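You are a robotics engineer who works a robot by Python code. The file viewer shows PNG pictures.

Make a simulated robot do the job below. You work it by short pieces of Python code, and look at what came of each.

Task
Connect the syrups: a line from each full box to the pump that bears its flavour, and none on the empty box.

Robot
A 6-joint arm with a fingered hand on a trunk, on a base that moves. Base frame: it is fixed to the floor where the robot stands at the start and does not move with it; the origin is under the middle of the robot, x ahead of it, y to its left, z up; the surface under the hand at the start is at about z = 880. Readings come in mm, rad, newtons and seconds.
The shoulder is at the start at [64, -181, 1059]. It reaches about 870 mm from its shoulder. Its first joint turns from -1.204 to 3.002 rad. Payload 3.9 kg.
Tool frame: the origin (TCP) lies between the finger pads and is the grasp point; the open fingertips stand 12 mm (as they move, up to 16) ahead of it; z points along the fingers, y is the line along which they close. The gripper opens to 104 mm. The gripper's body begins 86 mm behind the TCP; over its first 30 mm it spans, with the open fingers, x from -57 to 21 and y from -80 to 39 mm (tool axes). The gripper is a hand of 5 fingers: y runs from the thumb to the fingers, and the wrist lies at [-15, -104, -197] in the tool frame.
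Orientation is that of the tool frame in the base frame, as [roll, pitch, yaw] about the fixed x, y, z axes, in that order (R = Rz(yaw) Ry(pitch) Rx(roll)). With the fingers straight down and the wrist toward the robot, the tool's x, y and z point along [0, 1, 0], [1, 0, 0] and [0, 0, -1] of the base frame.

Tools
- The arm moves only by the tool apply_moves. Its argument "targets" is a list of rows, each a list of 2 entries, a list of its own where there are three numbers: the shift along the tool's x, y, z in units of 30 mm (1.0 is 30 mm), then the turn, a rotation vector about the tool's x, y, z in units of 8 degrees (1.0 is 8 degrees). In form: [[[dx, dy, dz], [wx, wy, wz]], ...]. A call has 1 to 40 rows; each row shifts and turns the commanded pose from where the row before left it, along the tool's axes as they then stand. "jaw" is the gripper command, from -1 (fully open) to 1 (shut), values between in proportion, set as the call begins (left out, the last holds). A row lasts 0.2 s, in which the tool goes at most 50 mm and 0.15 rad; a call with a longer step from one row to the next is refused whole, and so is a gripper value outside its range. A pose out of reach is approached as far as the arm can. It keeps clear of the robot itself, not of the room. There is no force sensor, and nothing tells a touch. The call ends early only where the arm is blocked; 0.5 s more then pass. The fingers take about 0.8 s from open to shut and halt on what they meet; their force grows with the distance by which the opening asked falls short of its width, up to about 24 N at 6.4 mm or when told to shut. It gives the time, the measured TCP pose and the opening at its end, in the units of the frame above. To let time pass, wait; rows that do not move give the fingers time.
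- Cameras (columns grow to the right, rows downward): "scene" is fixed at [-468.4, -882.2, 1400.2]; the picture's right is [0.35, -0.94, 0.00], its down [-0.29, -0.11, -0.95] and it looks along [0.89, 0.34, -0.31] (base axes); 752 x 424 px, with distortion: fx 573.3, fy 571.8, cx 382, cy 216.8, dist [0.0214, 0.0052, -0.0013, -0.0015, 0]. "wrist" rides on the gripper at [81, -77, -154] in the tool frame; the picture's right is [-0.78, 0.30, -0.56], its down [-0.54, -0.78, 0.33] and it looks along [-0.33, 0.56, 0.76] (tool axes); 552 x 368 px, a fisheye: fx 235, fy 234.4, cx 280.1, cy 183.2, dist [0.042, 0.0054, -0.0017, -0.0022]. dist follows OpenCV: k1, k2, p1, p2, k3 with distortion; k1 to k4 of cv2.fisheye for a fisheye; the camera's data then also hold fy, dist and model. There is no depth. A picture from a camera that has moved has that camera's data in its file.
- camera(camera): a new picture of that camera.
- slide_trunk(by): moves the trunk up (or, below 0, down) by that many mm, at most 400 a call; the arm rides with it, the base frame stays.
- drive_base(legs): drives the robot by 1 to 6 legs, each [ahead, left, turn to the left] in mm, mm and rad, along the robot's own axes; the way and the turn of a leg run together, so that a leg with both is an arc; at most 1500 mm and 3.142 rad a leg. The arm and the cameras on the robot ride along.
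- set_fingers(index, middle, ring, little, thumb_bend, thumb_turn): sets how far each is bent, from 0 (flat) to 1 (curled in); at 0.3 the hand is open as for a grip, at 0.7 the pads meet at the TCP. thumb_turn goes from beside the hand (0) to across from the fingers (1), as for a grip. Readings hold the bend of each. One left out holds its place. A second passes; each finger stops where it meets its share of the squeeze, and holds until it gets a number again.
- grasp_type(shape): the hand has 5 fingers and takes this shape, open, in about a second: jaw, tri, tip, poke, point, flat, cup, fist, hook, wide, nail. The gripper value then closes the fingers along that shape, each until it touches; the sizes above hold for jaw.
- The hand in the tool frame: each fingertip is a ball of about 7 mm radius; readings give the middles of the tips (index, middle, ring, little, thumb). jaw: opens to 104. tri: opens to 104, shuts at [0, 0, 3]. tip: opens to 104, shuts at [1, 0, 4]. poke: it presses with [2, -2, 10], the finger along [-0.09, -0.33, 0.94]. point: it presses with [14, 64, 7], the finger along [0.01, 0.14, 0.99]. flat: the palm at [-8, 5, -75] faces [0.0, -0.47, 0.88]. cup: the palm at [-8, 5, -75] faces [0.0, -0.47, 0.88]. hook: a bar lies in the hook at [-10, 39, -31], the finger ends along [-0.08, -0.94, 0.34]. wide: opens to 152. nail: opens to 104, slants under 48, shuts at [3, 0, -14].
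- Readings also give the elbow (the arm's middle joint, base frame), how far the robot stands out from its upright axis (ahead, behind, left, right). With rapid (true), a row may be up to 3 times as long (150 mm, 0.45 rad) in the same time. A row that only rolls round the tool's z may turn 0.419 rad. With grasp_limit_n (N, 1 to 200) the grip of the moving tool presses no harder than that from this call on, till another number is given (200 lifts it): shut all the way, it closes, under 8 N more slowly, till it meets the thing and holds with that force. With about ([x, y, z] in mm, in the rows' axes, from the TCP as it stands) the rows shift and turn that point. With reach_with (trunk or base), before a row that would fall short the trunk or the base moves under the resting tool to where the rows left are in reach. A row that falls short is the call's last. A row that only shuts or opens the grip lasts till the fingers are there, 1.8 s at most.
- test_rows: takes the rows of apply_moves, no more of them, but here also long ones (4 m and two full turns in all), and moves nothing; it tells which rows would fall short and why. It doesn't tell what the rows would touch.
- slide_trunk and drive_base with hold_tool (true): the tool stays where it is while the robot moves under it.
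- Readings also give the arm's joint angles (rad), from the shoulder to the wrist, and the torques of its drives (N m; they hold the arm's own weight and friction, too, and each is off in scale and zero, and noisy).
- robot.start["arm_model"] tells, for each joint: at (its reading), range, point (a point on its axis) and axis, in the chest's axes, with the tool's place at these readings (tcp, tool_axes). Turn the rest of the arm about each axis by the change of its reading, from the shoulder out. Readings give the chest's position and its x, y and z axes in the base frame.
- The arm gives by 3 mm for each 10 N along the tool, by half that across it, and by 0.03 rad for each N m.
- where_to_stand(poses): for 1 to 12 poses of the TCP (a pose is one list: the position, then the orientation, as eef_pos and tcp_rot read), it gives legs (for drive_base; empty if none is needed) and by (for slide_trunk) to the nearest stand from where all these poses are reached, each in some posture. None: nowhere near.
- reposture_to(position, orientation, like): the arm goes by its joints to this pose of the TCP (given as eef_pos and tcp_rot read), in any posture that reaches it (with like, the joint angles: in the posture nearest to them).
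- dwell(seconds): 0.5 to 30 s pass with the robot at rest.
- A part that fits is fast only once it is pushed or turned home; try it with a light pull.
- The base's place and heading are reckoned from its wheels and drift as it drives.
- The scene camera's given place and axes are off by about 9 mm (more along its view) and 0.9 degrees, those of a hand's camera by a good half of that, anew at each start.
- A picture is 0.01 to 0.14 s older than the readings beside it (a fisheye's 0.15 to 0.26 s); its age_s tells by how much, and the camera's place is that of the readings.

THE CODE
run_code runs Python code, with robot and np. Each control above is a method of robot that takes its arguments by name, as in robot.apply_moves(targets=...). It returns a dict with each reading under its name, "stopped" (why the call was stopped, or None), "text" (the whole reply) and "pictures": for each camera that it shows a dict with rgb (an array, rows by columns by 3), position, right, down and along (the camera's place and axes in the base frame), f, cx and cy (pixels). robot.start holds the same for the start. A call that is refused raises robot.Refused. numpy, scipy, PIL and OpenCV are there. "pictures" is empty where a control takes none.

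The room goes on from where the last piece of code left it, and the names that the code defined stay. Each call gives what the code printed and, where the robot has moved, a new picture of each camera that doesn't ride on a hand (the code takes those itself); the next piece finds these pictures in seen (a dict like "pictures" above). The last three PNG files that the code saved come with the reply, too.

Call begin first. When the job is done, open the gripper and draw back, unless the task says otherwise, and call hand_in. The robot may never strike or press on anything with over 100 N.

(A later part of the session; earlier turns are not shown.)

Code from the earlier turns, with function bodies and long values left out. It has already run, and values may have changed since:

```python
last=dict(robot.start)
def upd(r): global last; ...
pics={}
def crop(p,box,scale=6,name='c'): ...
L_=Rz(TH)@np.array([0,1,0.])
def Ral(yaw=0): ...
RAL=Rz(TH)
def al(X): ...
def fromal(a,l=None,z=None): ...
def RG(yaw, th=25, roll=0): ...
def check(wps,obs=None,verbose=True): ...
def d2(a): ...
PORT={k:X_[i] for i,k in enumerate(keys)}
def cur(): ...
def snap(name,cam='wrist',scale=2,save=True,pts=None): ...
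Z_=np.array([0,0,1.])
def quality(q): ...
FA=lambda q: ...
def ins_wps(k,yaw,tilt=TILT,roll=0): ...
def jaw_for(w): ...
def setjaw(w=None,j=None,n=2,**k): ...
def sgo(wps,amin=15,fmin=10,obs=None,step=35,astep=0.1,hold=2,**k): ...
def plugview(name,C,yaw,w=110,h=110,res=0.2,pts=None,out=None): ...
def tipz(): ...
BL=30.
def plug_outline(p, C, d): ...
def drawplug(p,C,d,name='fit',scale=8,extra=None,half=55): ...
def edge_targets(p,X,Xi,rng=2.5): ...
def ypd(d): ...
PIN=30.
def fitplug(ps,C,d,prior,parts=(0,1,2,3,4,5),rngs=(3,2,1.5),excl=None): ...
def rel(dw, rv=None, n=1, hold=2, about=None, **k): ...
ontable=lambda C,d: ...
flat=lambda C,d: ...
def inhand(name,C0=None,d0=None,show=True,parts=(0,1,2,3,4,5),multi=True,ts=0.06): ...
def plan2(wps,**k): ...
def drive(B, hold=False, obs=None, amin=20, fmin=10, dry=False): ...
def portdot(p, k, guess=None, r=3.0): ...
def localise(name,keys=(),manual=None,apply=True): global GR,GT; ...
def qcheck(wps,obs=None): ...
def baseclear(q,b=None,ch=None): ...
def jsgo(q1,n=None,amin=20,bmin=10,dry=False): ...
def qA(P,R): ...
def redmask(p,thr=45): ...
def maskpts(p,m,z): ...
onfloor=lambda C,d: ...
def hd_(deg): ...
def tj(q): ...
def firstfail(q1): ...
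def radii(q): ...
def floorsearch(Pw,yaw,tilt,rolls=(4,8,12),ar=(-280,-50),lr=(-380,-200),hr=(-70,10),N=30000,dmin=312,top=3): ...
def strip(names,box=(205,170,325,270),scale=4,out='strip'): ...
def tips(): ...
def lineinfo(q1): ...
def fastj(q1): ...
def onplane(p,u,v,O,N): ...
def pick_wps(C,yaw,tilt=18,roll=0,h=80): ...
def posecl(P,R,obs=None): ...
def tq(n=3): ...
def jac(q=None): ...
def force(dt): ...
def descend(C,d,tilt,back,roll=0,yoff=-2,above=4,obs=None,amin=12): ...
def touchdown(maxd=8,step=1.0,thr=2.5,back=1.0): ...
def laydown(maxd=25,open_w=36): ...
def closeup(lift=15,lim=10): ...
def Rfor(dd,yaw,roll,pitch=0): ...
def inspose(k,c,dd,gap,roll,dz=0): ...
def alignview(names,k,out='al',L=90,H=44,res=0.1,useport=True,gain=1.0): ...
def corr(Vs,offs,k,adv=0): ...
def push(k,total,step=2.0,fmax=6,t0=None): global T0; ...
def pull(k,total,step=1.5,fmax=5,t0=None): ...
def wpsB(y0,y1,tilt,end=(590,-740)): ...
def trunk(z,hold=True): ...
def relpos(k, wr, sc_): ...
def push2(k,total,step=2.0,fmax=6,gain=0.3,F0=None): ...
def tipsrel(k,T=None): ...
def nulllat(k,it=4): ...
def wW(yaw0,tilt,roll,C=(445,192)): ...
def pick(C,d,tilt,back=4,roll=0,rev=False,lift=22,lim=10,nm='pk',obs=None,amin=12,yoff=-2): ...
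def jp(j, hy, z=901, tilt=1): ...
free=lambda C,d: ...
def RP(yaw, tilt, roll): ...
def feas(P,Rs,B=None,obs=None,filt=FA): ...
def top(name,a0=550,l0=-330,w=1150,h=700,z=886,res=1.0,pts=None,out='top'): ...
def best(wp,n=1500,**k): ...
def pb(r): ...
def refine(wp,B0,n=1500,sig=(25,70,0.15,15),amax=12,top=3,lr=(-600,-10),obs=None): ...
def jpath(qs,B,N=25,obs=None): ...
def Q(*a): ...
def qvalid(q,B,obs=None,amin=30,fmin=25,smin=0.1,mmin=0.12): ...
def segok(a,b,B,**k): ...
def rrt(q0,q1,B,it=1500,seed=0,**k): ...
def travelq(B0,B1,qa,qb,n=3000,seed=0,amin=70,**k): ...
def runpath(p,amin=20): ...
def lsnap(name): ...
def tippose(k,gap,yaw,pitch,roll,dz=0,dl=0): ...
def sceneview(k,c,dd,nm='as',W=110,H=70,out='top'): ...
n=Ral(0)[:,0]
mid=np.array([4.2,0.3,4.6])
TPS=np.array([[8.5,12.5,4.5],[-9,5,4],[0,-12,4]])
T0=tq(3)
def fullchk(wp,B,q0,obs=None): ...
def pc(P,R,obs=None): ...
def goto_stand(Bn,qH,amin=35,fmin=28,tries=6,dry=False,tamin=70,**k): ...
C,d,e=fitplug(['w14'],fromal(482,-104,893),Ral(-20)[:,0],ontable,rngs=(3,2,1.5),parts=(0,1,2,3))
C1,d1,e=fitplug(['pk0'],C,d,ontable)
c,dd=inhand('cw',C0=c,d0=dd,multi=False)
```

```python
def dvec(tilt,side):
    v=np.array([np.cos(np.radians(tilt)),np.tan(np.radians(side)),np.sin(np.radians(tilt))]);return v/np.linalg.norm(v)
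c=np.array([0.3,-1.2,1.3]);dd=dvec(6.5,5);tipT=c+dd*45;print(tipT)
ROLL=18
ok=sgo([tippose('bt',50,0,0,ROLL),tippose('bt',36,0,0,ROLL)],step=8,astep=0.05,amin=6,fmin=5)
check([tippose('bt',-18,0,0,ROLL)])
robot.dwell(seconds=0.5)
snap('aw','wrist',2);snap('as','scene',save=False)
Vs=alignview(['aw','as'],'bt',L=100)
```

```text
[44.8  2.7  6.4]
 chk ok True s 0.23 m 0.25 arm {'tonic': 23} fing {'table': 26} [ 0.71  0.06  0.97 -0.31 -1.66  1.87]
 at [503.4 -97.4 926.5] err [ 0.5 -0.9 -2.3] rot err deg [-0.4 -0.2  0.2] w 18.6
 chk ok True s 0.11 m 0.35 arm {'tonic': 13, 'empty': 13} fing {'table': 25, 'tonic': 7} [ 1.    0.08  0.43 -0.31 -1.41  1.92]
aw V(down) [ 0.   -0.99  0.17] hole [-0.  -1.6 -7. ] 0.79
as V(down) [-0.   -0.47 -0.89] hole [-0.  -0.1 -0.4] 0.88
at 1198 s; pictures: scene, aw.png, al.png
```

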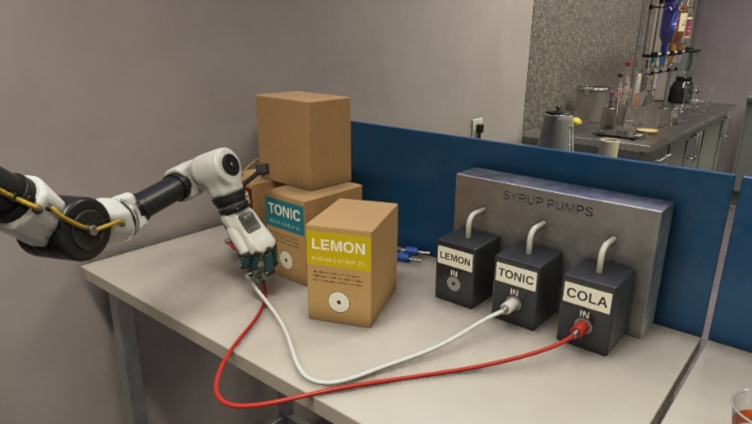

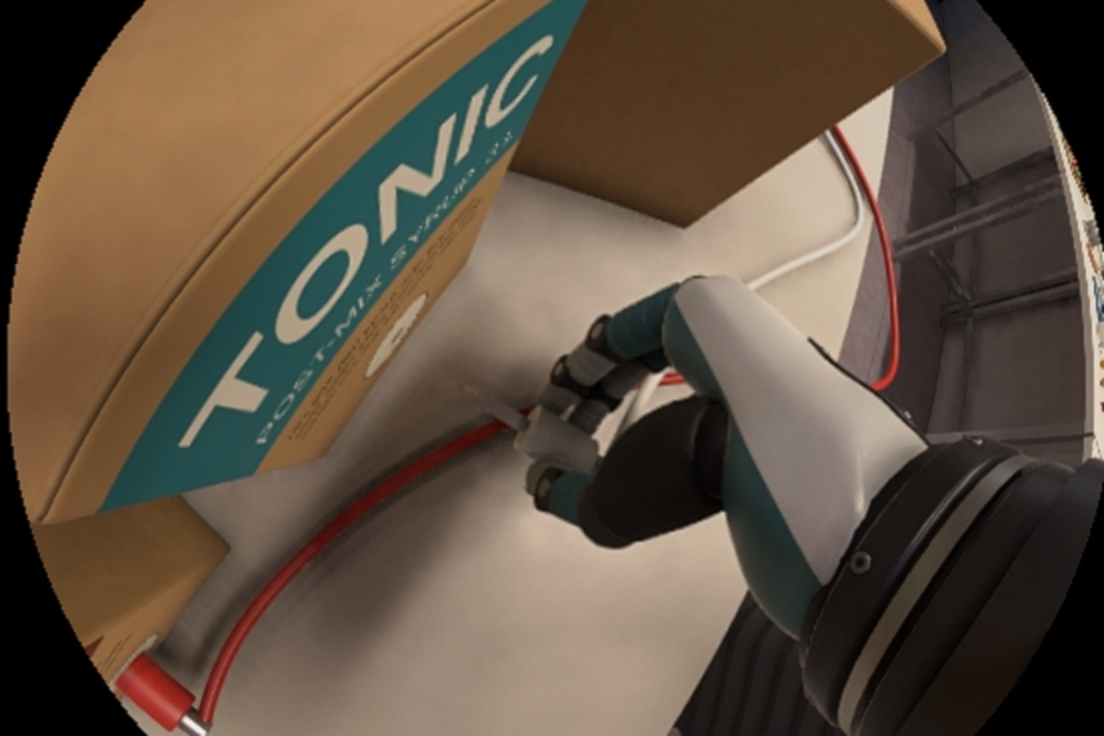

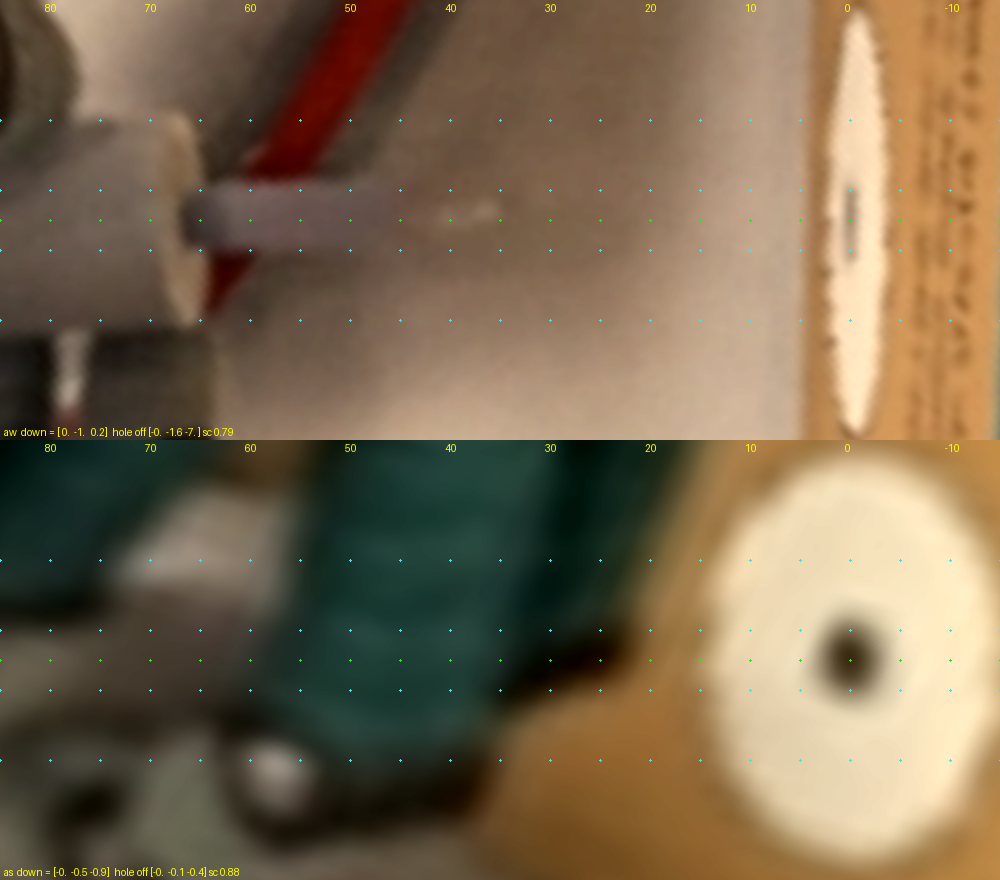

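```python
rel(n*28-0.7*L_+1.5*Z_,n=5)
P,R=cur();print('tip',al(R@tipT+P-PORT['bt']))
push('bt',24,step=2.0,fmax=5)
```

```text
tip [-8.6 -2.2 -0.8]
  push 2.0 F(axial,left,up) [-0.3  0.1 -0. ] tcp-port [-51.6  -3.8   1.1] w 19.4
  push 4.0 F(axial,left,up) [0.  0.2 0.1] tcp-port [-47.6  -3.9   0.1] w 19.4
  push 6.0 F(axial,left,up) [ 0.2 -0.1  0.1] tcp-port [-46.7  -3.5   1.4] w 19.4
  push 8.0 F(axial,left,up) [-0.2  0.  -0.1] tcp-port [-45.   -4.2   0.6] w 19.4
  push 10.0 F(axial,left,up) [-0.4 -0.  -0.3] tcp-port [-42.7  -3.8   1.8] w 19.4
  push 12.0 F(axial,left,up) [ 0.1 -0.  -0.6] tcp-port [-41.6  -3.9   0.6] w 19.4
  push 14.0 F(axial,left,up) [-0.4 -0.4 -0.8] tcp-port [-38.9  -4.4   2.2] w 20.4
  push 16.0 F(axial,left,up) [-0.6  0.1 -1.1] tcp-port [-37.   -3.7   0.1] w 20.4
  push 18.0 F(axial,left,up) [-2.4 -0.2 -1.4] tcp-port [-36.1  -4.1   0.7] w 18.3
  push 20.0 F(axial,left,up) [-3.4 -0.1 -1.9] tcp-port [-34.4  -3.1   0.2] w 18.3
  push 22.0 F(axial,left,up) [-4.7 -0.  -1.6] tcp-port [-34.3  -4.8   0.1] w 18.4
  push 24.0 F(axial,left,up) [-2.8 -0.1 -2.8] tcp-port [-31.3  -3.7  -0.3] w 18.0
at 1212 s; pictures: scene
```

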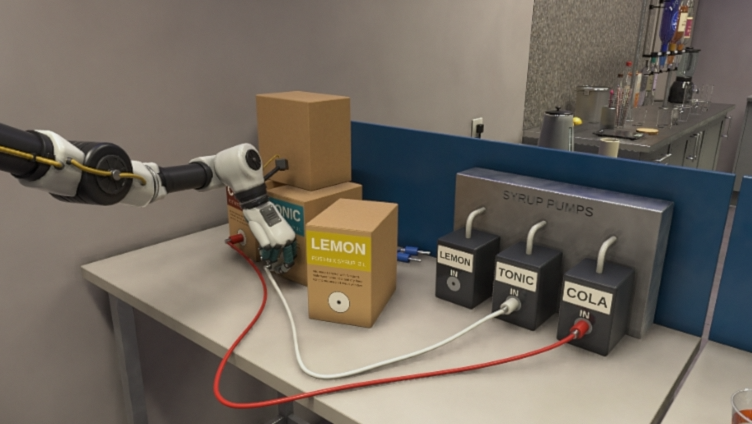

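```python
setjaw(j=1,n=2,grasp_limit_n=16)
F=nulllat('bt')
push2('bt',10.5,step=1.5,fmax=8,F0=F)
snap('aw','wrist',2);tips()
```

```text
jaw w 17.6 [8.4, 15.5, 4.0] [-8.0, 15.1, 2.7] [0.1, -15.5, 2.7]
   F [-3.   0.6 -2.1]
   F [-3.   0.8 -1.6]
   F [-2.4 -0.1 -1.3]
   F [-2.6 -0.1  0.2]
  push 1.5 F [-3.6 -0.5 -0.7] tcp-port [-29.6  -2.9  -1.7] w 17.6
  push 3.0 F [-5.9 -0.3 -0.5] tcp-port [-28.3  -3.9  -2.4] w 17.5
  push 4.5 F [-7.3 -0.1 -0.7] tcp-port [-27.9  -4.   -2.2] w 16.4
  push 6.0 F [-8.9  0.5 -0.3] tcp-port [-26.8  -3.2  -1.2] w 16.9
 w 16.9 [8.4, 15.5, 4.0] [-9.0, 15.4, 2.3] [-1.3, -14.1, 1.7]
at 1222 s; pictures: scene, aw.png
```

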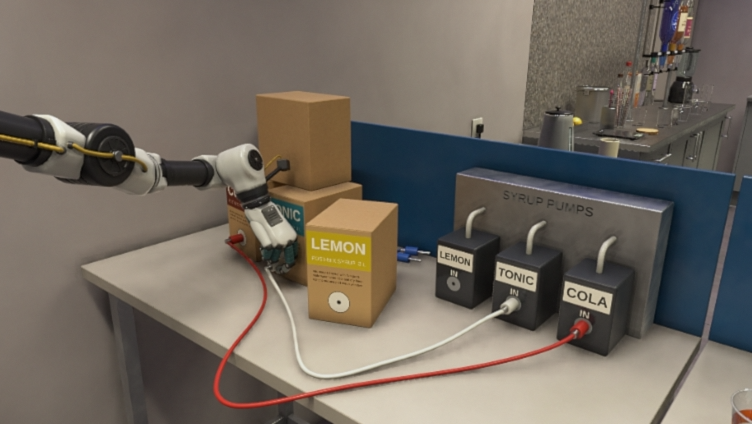

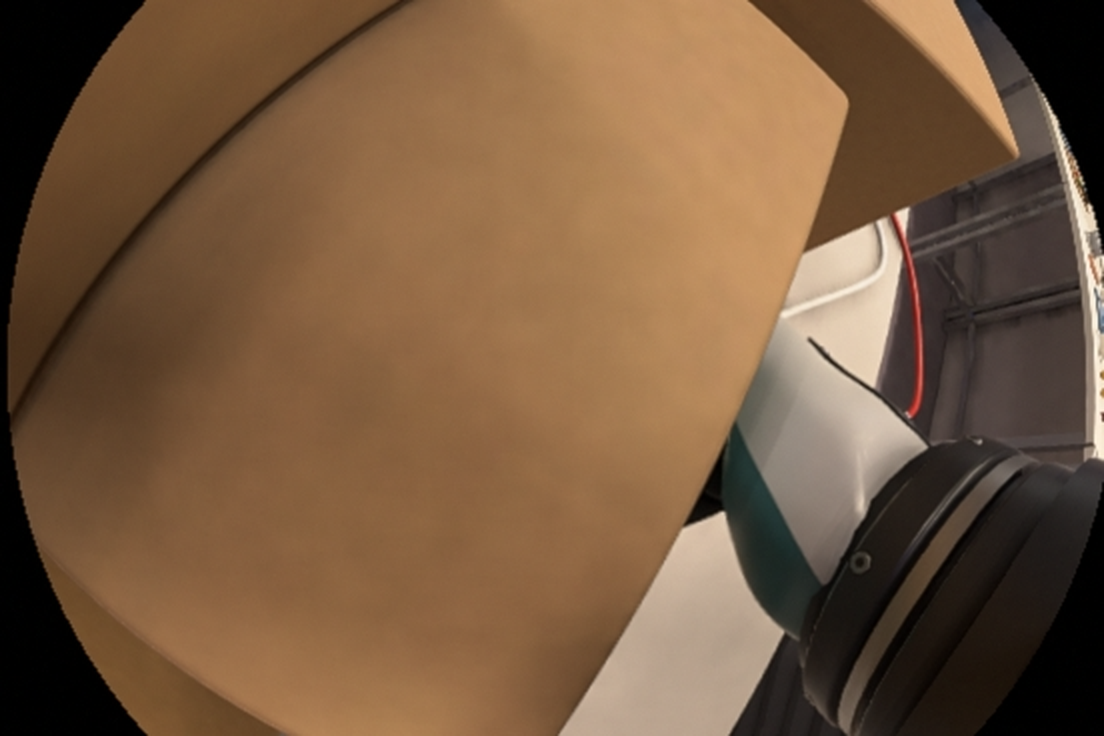

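```python
rel(-n*5.5,hold=1);F=RAL.T@force(tq(3)-T0);print(F)
setjaw(28,n=2,grasp_limit_n=10);setjaw(42,n=2)
P0,R0=cur();print(al(P0-PORT['bt']))
Rp=RG(-19,27,12)
Pp=PORT['bt']+np.array([-51,-1,-1])@RAL.T-Rp@mid
ok=sgo([(P0+[0,0,22]-n*4,R0),(Pp+[0,0,26],Rp)],step=6,astep=0.05,amin=6,fmin=3)
robot.dwell(seconds=0.5)
snap('aw','wrist',2);snap('as','scene',save=False);Vs=alignview(['aw','as'],'bt',useport=False,L=110,H=60);print(tipsrel('bt',TPS))
```

```text
[-2.1  0.1  0.3]
 jaw w 29.2 [9.3, 21.0, 3.9] [-9.6, 21.5, 4.0] [0.4, -21.9, 3.0]
 jaw w 43.8 [9.0, 28.8, 4.2] [-9.3, 29.0, 3.9] [0.3, -29.2, 2.2]
[-28.3  -2.5  -0.6]
 chk ok True s 0.11 m 0.36 arm {'table': 59, 'tonic': 11, 'empty': 14} fing {'table': 21, 'tonic': 7} [ 0.78 -0.04  0.8  -0.64 -1.62  2.51]
 at [528.6 -94.4 954.9] err [ 1.  -0.2 -0.3] rot err deg [-0.1  0.4  0.1] w 43.8
aw V(down) [-0.   -0.98  0.19] hole [0. 0. 0.] 1
as V(down) [-0.   -0.47 -0.89] hole [0. 0. 0.] 1
[[-50.4 -14.1  24.2]
 [-62.6  -0.6  18.4]
 [-49.8  11.8  25.9]]
at 1231 s; pictures: scene, aw.png, al.png
```

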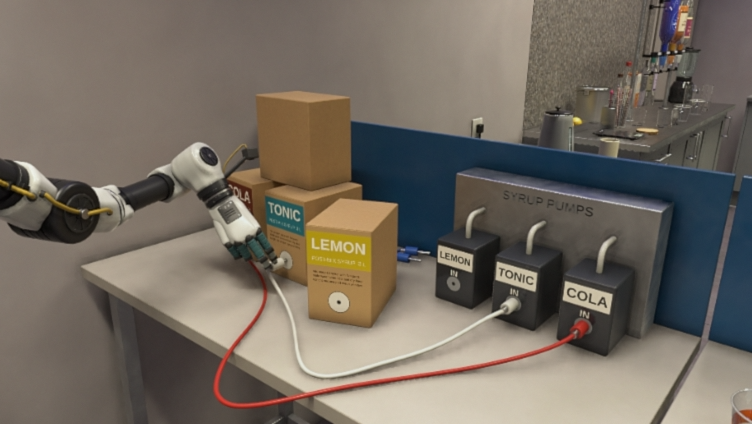

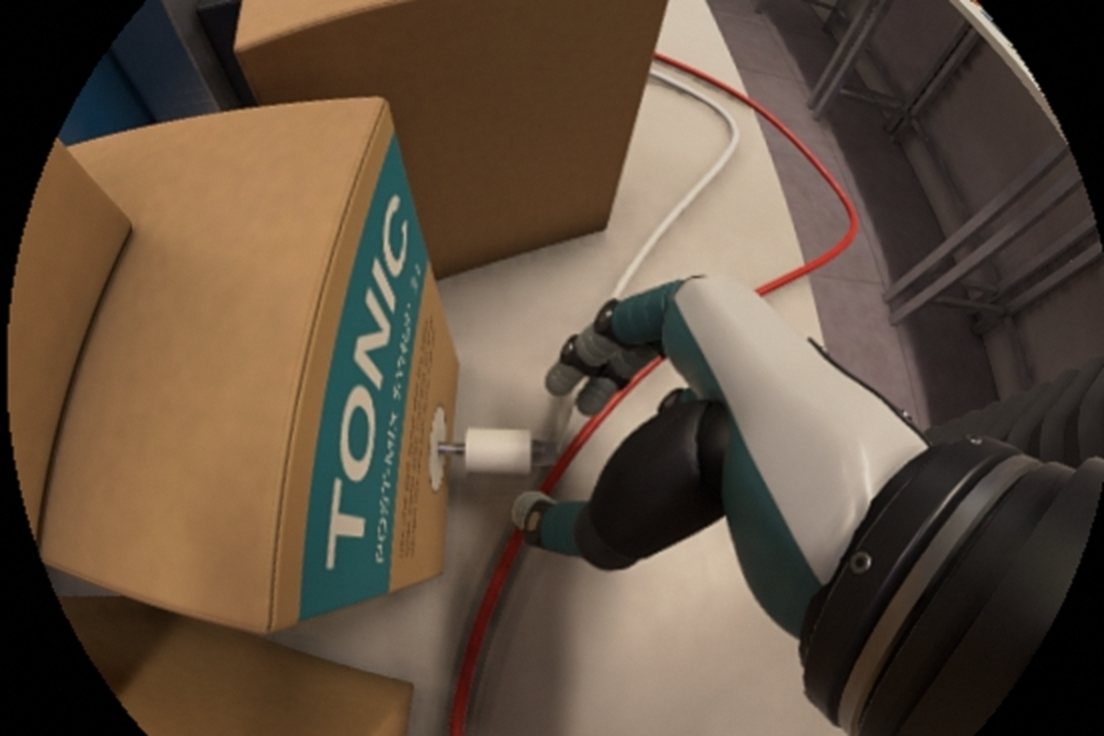

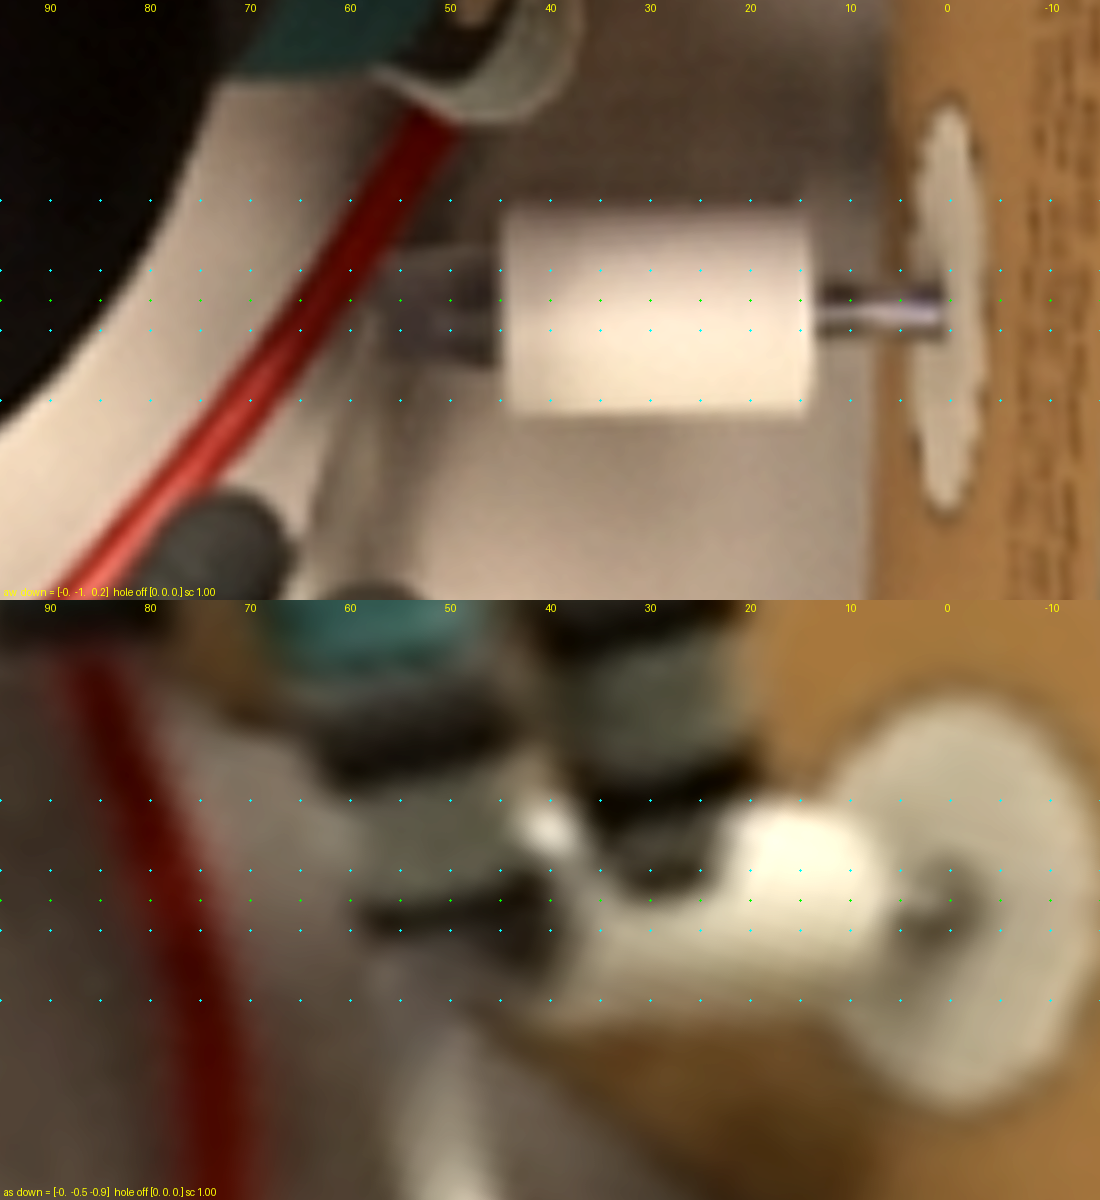

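```python
print(last['bend'])
Pp=PORT['bt']+np.array([-53,-1.2,0.5])@RAL.T-Rp@mid
ok=sgo([(Pp,Rp)],step=5,astep=0.05,amin=6,fmin=3)
check([(Pp+n*22,Rp)])
T0=tq(3)
r=upd(robot.set_fingers(index=0.7,thumb_bend=0.7));print(last['bend'],r['grip_width']);tips()
print(tipsrel('bt'))
F=nulllat('bt')
snap('aw','wrist',save=False);crop(pics['aw'],(210,160,330,280),8,'c1')
```

```text
[0.53, 0.53, 0.95, 0.97, 0.53, 1.0]
 chk ok True s 0.24 m 0.36 arm {'table': 56, 'tonic': 42} fing {'table': 25, 'tonic': 38} [ 0.77 -0.04  0.74 -0.64 -1.56  2.56]
 at [525.8 -94.9 930.7] err [ 0.2 -0.5  0. ] rot err deg [0.2 0.  0.1] w 43.8
 chk ok True s 0.17 m 0.36 arm {'table': 55, 'tonic': 28} fing {'table': 25, 'tonic': 19} [ 0.88 -0.02  0.53 -0.63 -1.47  2.6 ]
[0.6, 0.53, 0.95, 0.97, 0.69, 1.0] 13.5
 w 13.5 [6.6, 19.5, 5.1] [-9.3, 29.0, 3.9] [2.5, -8.0, 3.4]
[[-56.8 -19.9  -2.5]
 [-73.3 -22.7 -10.5]
 [-52.2   7.    2.9]]
   F [0.  0.2 1.4]
   F [-0.4  0.6  1.9]
   F [-1.1  0.1  1.2]
   F [-1.  -0.2  0.8]
at 1242 s; pictures: scene, c1.png
```

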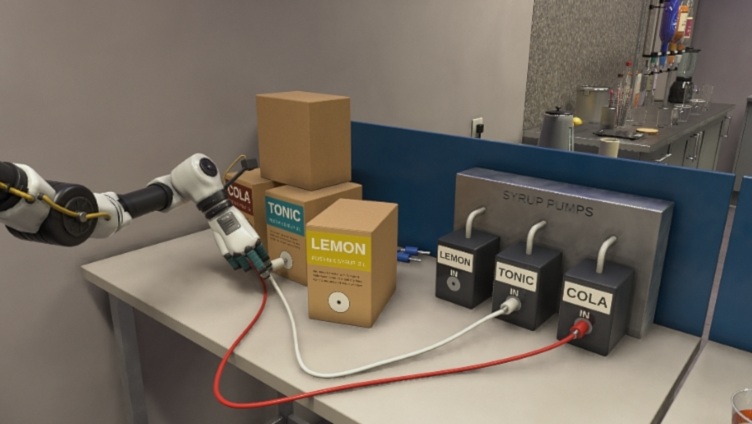

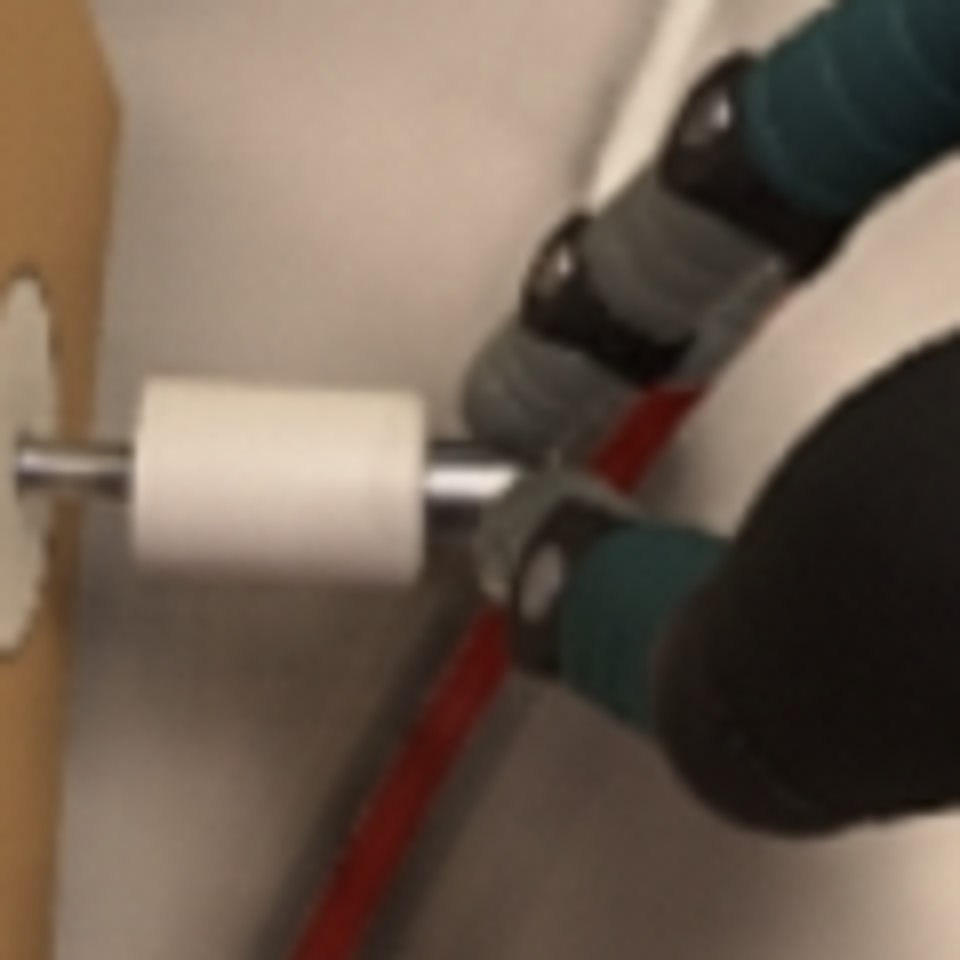

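```python
upd(robot.dwell(seconds=0.5));print(last['bend']);tips();print(tipsrel('bt'))
snap('aw','wrist',save=False);snap('as','scene',save=False);Vs=alignview(['aw','as'],'bt',useport=False,L=110,H=60)
```

```text
[0.65, 0.53, 0.95, 0.97, 0.74, 1.0]
 w 2.3 [5.5, 11.7, 4.9] [-9.3, 29.0, 3.9] [-1.3, -3.8, 0.5]
[[-56.8 -11.6   0.7]
 [-74.8 -22.   -8.7]
 [-59.5   5.2   4.8]]
aw V(down) [-0.   -0.98  0.22] hole [0. 0. 0.] 1
as V(down) [-0.   -0.47 -0.89] hole [0. 0. 0.] 1
at 1243 s; pictures: scene, al.png
```

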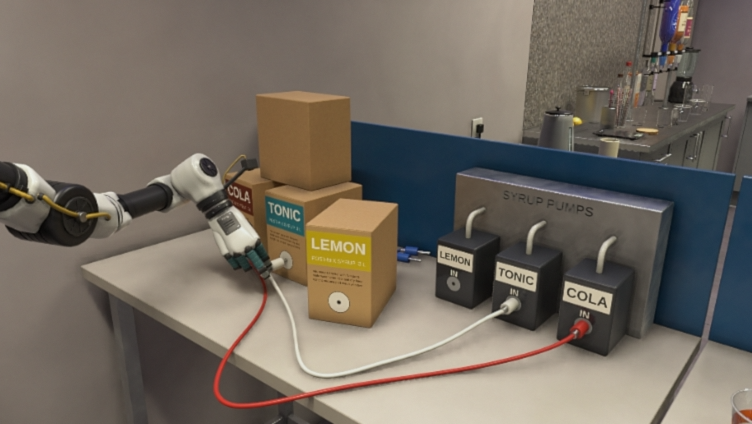

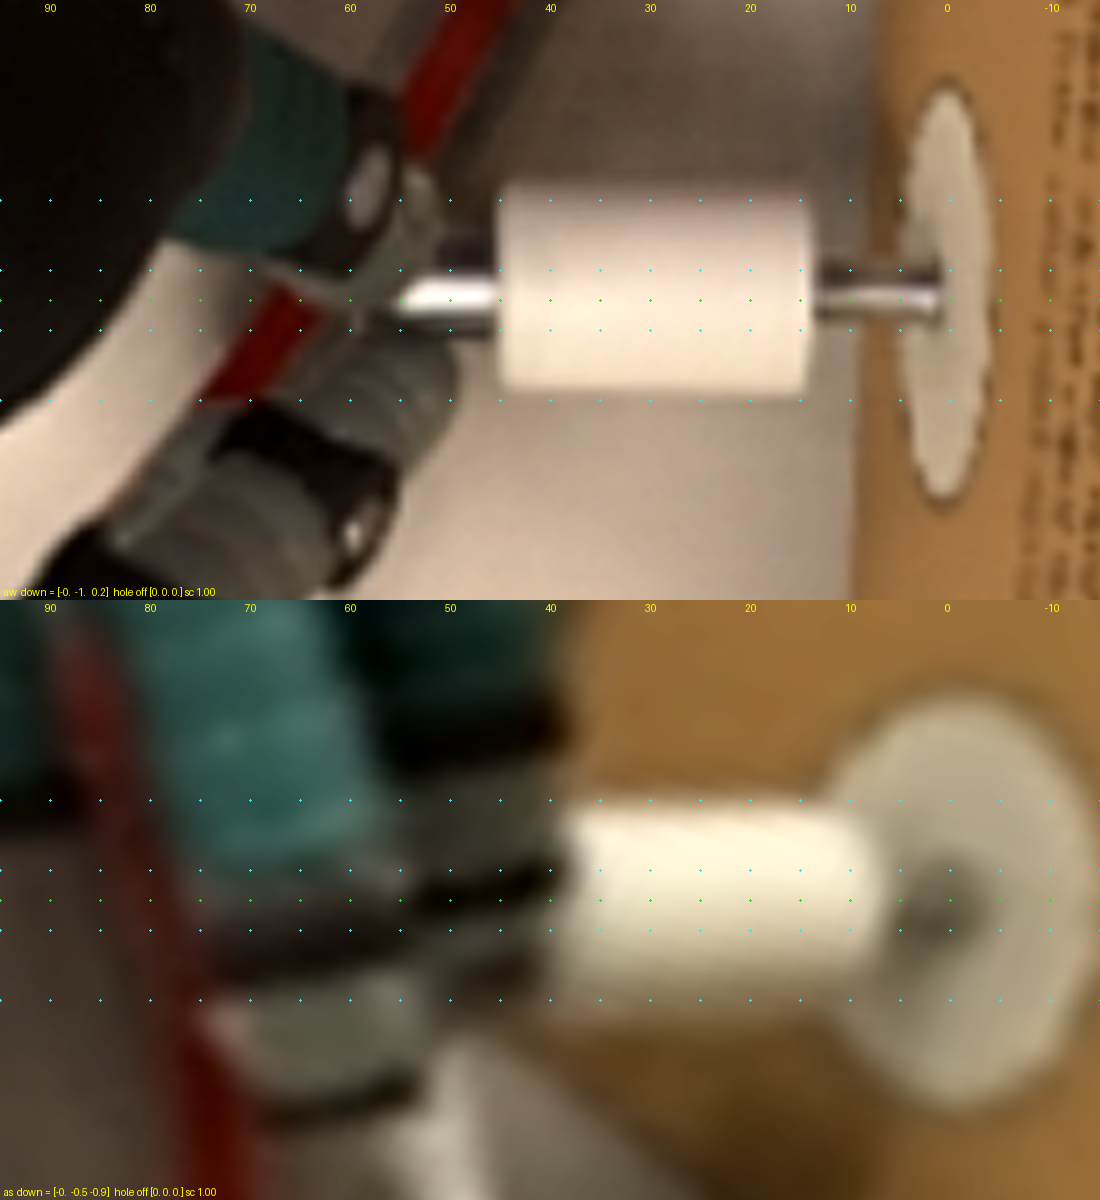

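```python
upd(robot.set_fingers(index=0.57,thumb_bend=0.57))
rel(n*4.0-3.5*Z_+0.8*L_,hold=2);print(tipsrel('bt'))
T0=tq(3)
upd(robot.set_fingers(index=0.63,thumb_bend=0.63));upd(robot.set_fingers(index=0.7,thumb_bend=0.7));upd(robot.dwell(seconds=0.5))
print(last['bend']);print(tipsrel('bt'))
F=nulllat('bt')
snap('aw','wrist',save=False);snap('as','scene',save=False);Vs=alignview(['aw','as'],'bt',useport=False,L=110,H=60)
```

```text
[[-55.8 -24.   -7. ]
 [-69.8 -20.2 -12.6]
 [-48.3  26.4   2.5]]
[0.63, 0.53, 0.95, 0.97, 0.69, 1.0]
[[-50.4 -13.8  -3.7]
 [-69.9 -21.6 -12.4]
 [-52.6   8.6   0.5]]
   F [-0.5 -0.4  1.4]
   F [-0.6 -0.5  0.5]
aw V(down) [ 0.   -0.98  0.22] hole [0. 0. 0.] 1
as V(down) [-0.   -0.47 -0.89] hole [0. 0. 0.] 1
at 1252 s; pictures: scene, al.png
```

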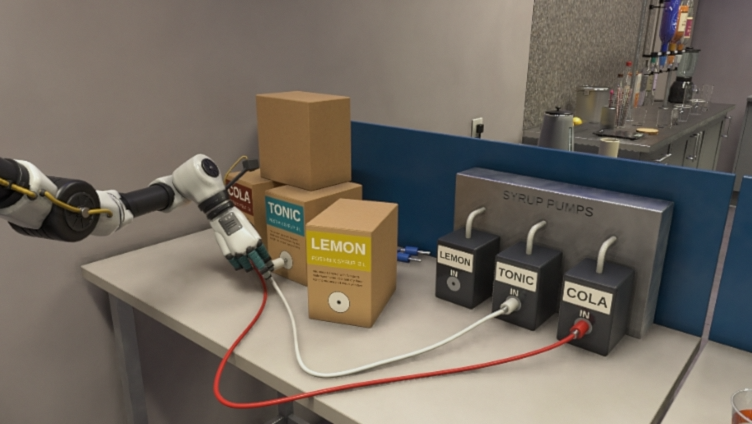

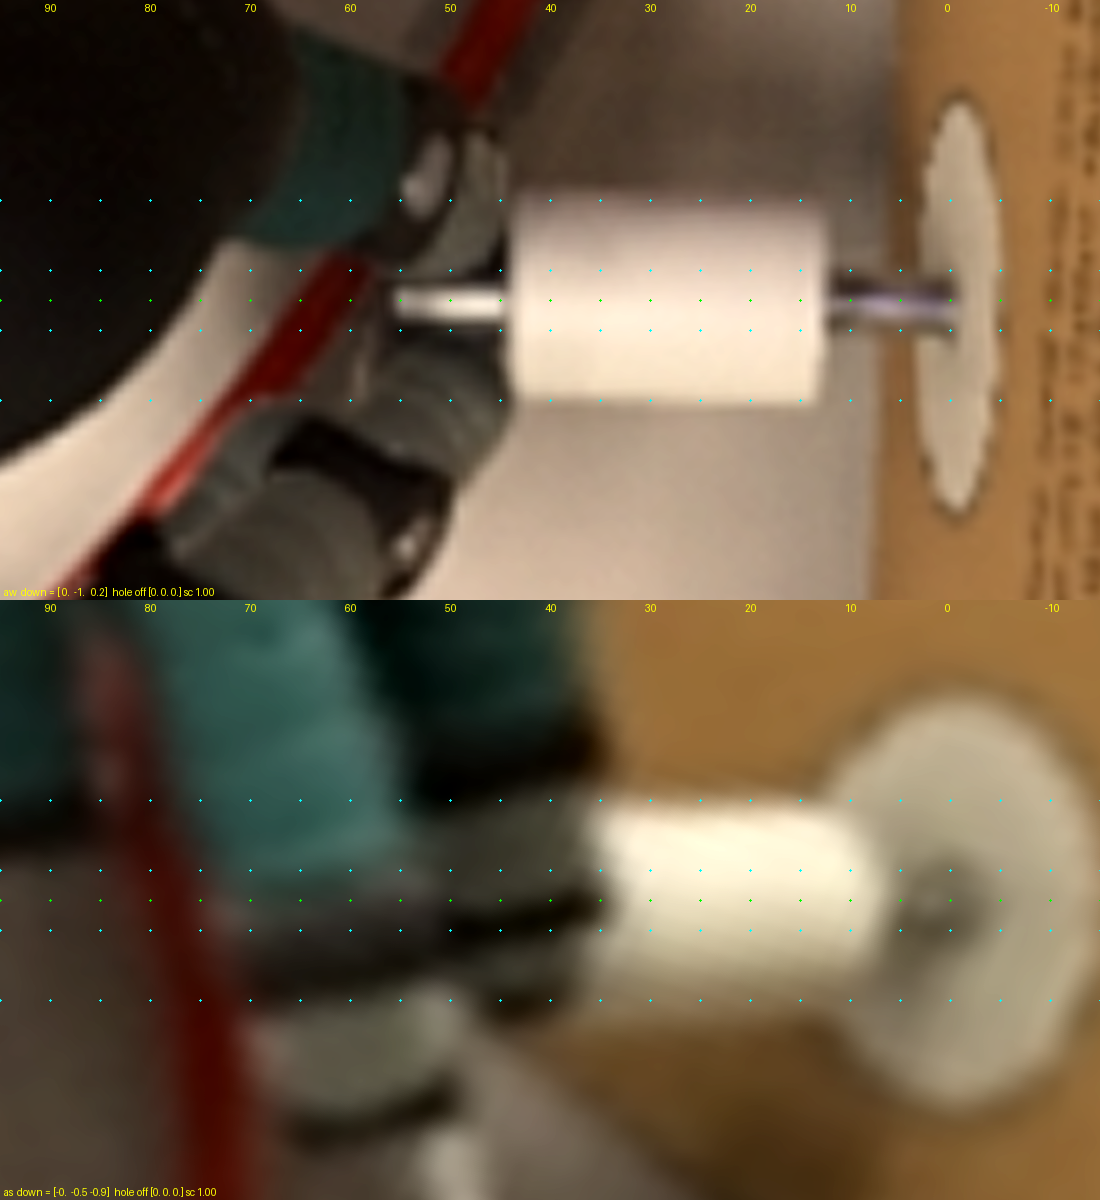

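```python
push2('bt',18,step=2,fmax=14,gain=0.3,F0=F);print(tipsrel('bt'))
snap('aw','wrist',save=False);snap('as','scene',save=False);Vs=alignview(['aw','as'],'bt',useport=False,L=110,H=60)
```

```text
push 2.0 F [-0.7 -1.  -0.3] tcp-port [-53.7   2.7   3.9] w 5.6
  push 4.0 F [-2.9  0.3  1.5] tcp-port [-52.5   3.    4.5] w 5.6
  push 6.0 F [-3.4  0.2 -0.3] tcp-port [-50.8   1.5   3.4] w 7.3
  push 8.0 F [-4.9 -0.   0.3] tcp-port [-50.3   2.    3.4] w 7.4
  push 10.0 F [-6.8 -0.1 -0.1] tcp-port [-50.1   1.4   2.9] w 7.9
  push 12.0 F [-8.1 -0.6 -0.5] tcp-port [-50.1   2.6   3.4] w 8.9
  push 14.0 F [-8.9 -0.7 -0.5] tcp-port [-46.9   1.7   2.6] w 9.0
  push 16.0 F [-10.2  -0.7  -0.4] tcp-port [-46.6   0.6   2.2] w 9.2
  push 18.0 F [-11.8  -0.7  -0.5] tcp-port [-45.2   2.1   3.5] w 9.4
[[-43.3 -15.   -2.8]
 [-60.2 -21.   -9.1]
 [-43.8   9.    3.1]]
aw V(down) [-0.   -0.98  0.22] hole [0. 0. 0.] 1
as V(down) [-0.   -0.47 -0.89] hole [0. 0. 0.] 1
at 1265 s; pictures: scene, al.png
```

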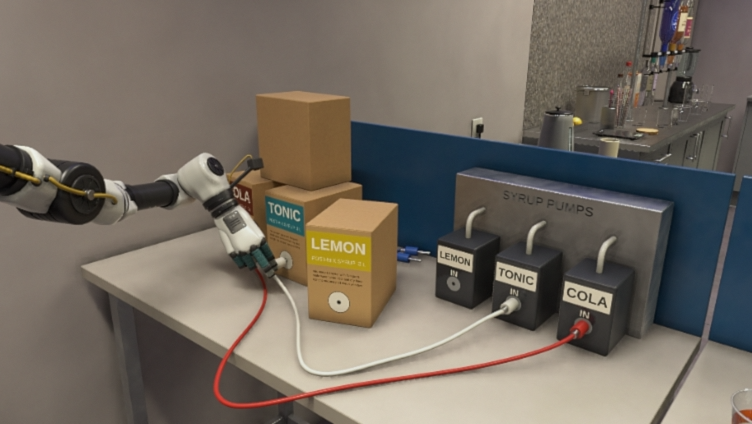

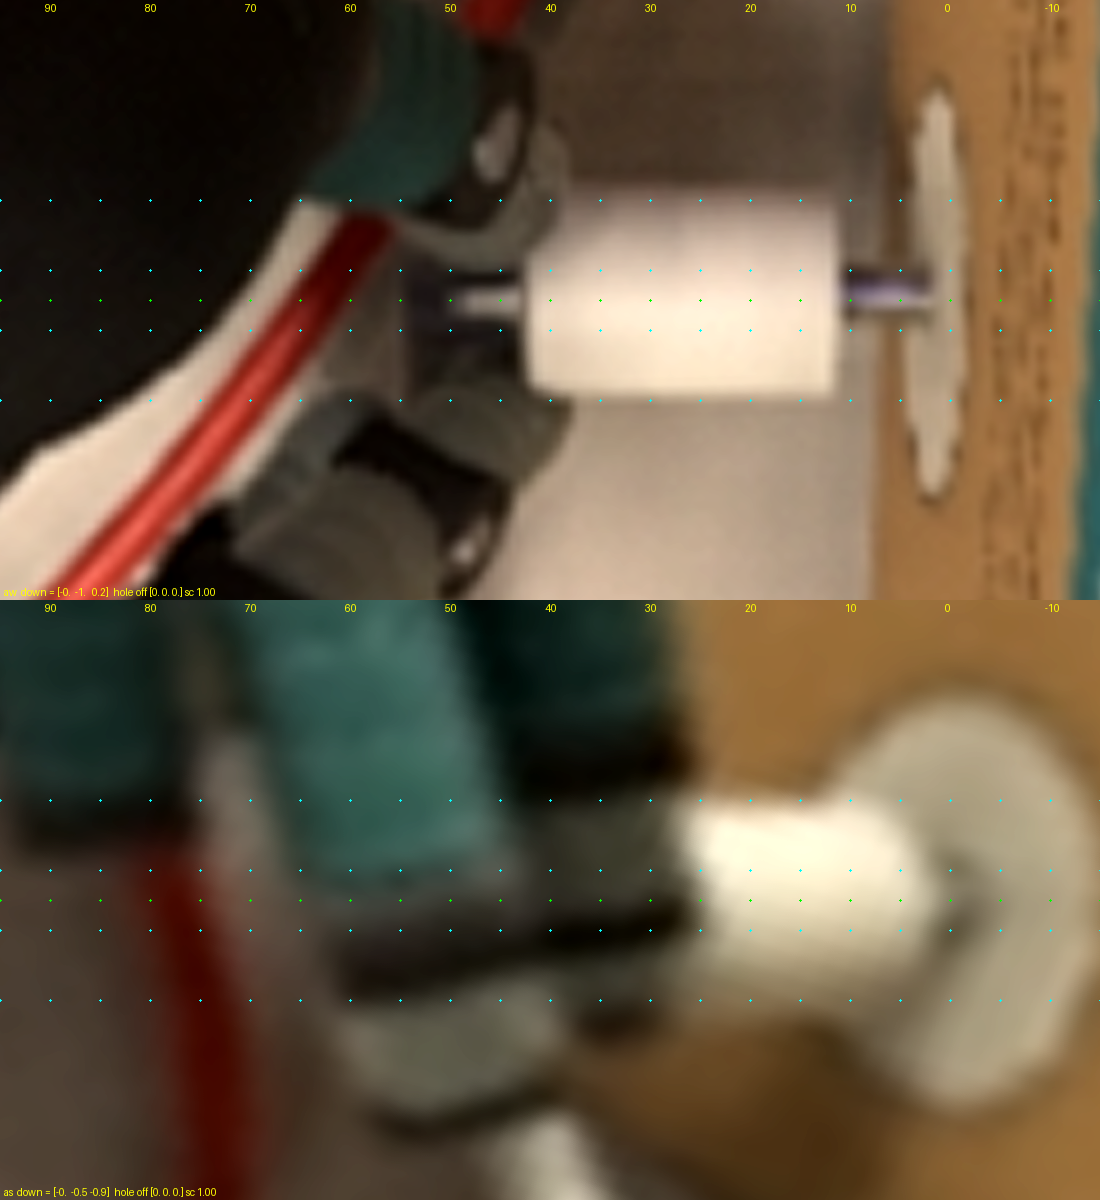

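```python
upd(robot.apply_moves(targets=[[[0,0,0],[0,0,0]]],grasp_limit_n=20))
upd(robot.set_fingers(index=0.78,thumb_bend=0.8));upd(robot.dwell(seconds=0.5));print(last['bend'],last['grip_width']);print(tipsrel('bt'))
F=nulllat('bt')
push2('bt',10,step=2,fmax=14,gain=0.3,F0=F);print(tipsrel('bt'))
snap('aw','wrist',save=False);snap('as','scene',save=False);Vs=alignview(['aw','as'],'bt',useport=False,L=110,H=60)
```

```text
[0.6, 0.53, 0.95, 0.97, 0.72, 1.0] 7.9
[[-41.4 -14.2  -2.8]
 [-59.4 -20.7 -10.5]
 [-44.1   7.4   2.3]]
   F [-11.5   0.9   0.1]
  push 2.0 F [-13.    0.9   0.4] tcp-port [-44.6   3.3   3.2] w 7.4
  push 4.0 F [-11.8   0.4   0.1] tcp-port [-40.1   3.1   3.3] w 7.7
  push 6.0 F [-12.    0.2   0.3] tcp-port [-39.6   3.2   3.6] w 7.6
  push 8.0 F [-10.8  -0.1  -0.1] tcp-port [-34.8   3.    2.7] w 7.3
  push 10.0 F [-12.7  -0.2   0.2] tcp-port [-35.5   2.5   2.9] w 7.4
[[-32.9 -15.2  -3.3]
 [-51.  -21.6 -10.9]
 [-36.9   6.2   1.1]]
aw V(down) [-0.   -0.97  0.23] hole [0. 0. 0.] 1
as V(down) [-0.   -0.47 -0.89] hole [0. 0. 0.] 1
at 1273 s; pictures: scene, al.png
```

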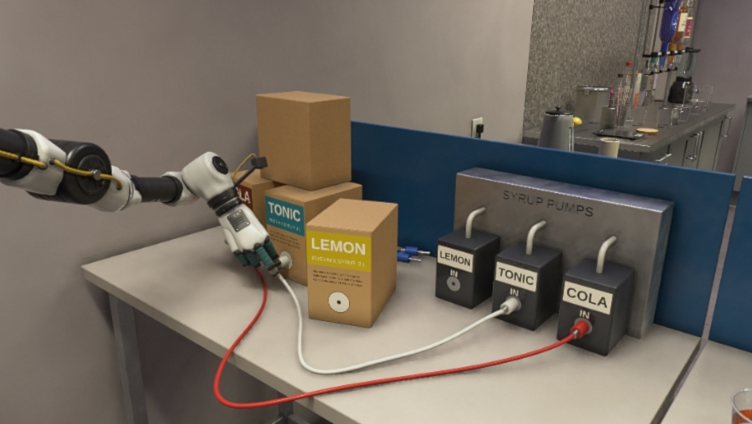

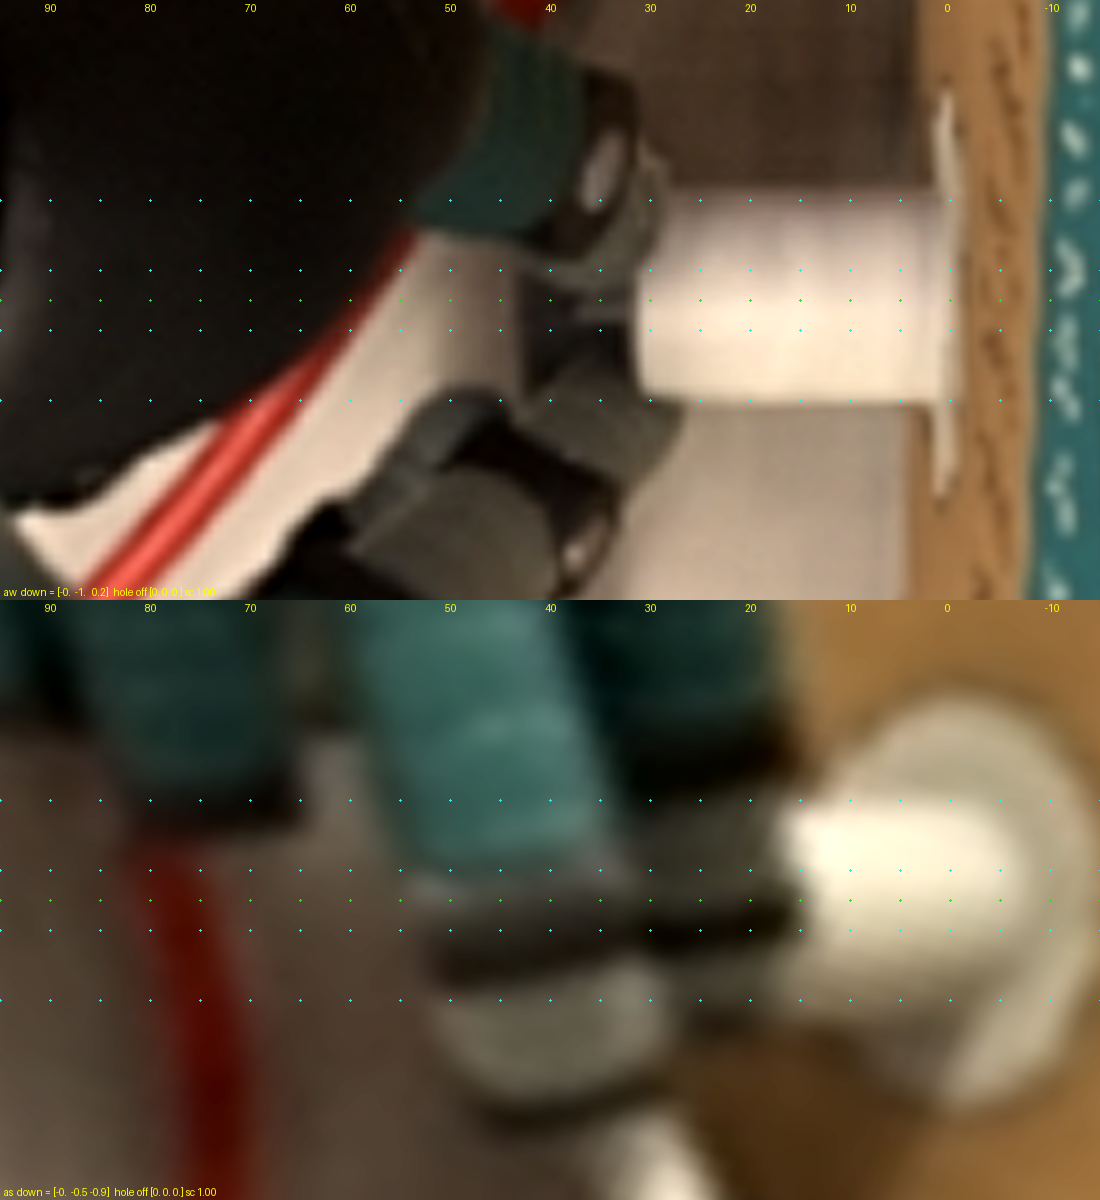

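```python
push2('bt',4.5,step=1.5,fmax=15.5,gain=0.3)
rel(-n*10,n=3,hold=1);print(RAL.T@force(tq(3)-T0))
setjaw(30,n=2,grasp_limit_n=10);setjaw(50,n=2)
rel(-n*6+30*Z_,n=4)
rel(-n*10+10*Z_,n=2)
robot.dwell(seconds=0.5)
snap('aw','wrist',2);snap('as','scene',save=False);Vs=alignview(['aw','as'],'bt',useport=False,L=110,H=60)
```

```text
push 1.5 F [-13.9  -0.7   0.4] tcp-port [-35.3   2.7   3. ] w 7.6
  push 3.0 F [-15.7  -0.9  -0.1] tcp-port [-34.3   3.5   3.5] w 7.7
[-5.  -1.7  0. ]
 jaw w 29.4 [8.8, 21.4, 4.1] [-8.6, 21.0, 3.7] [-0.3, -24.2, 3.9]
 jaw w 53.6 [9.1, 32.8, 3.4] [-9.5, 34.3, 3.9] [-0.2, -34.1, 2.2]
aw V(down) [ 0.   -0.98  0.18] hole [0. 0. 0.] 1
as V(down) [-0.   -0.47 -0.89] hole [0. 0. 0.] 1
at 1282 s; pictures: scene, aw.png, al.png
```

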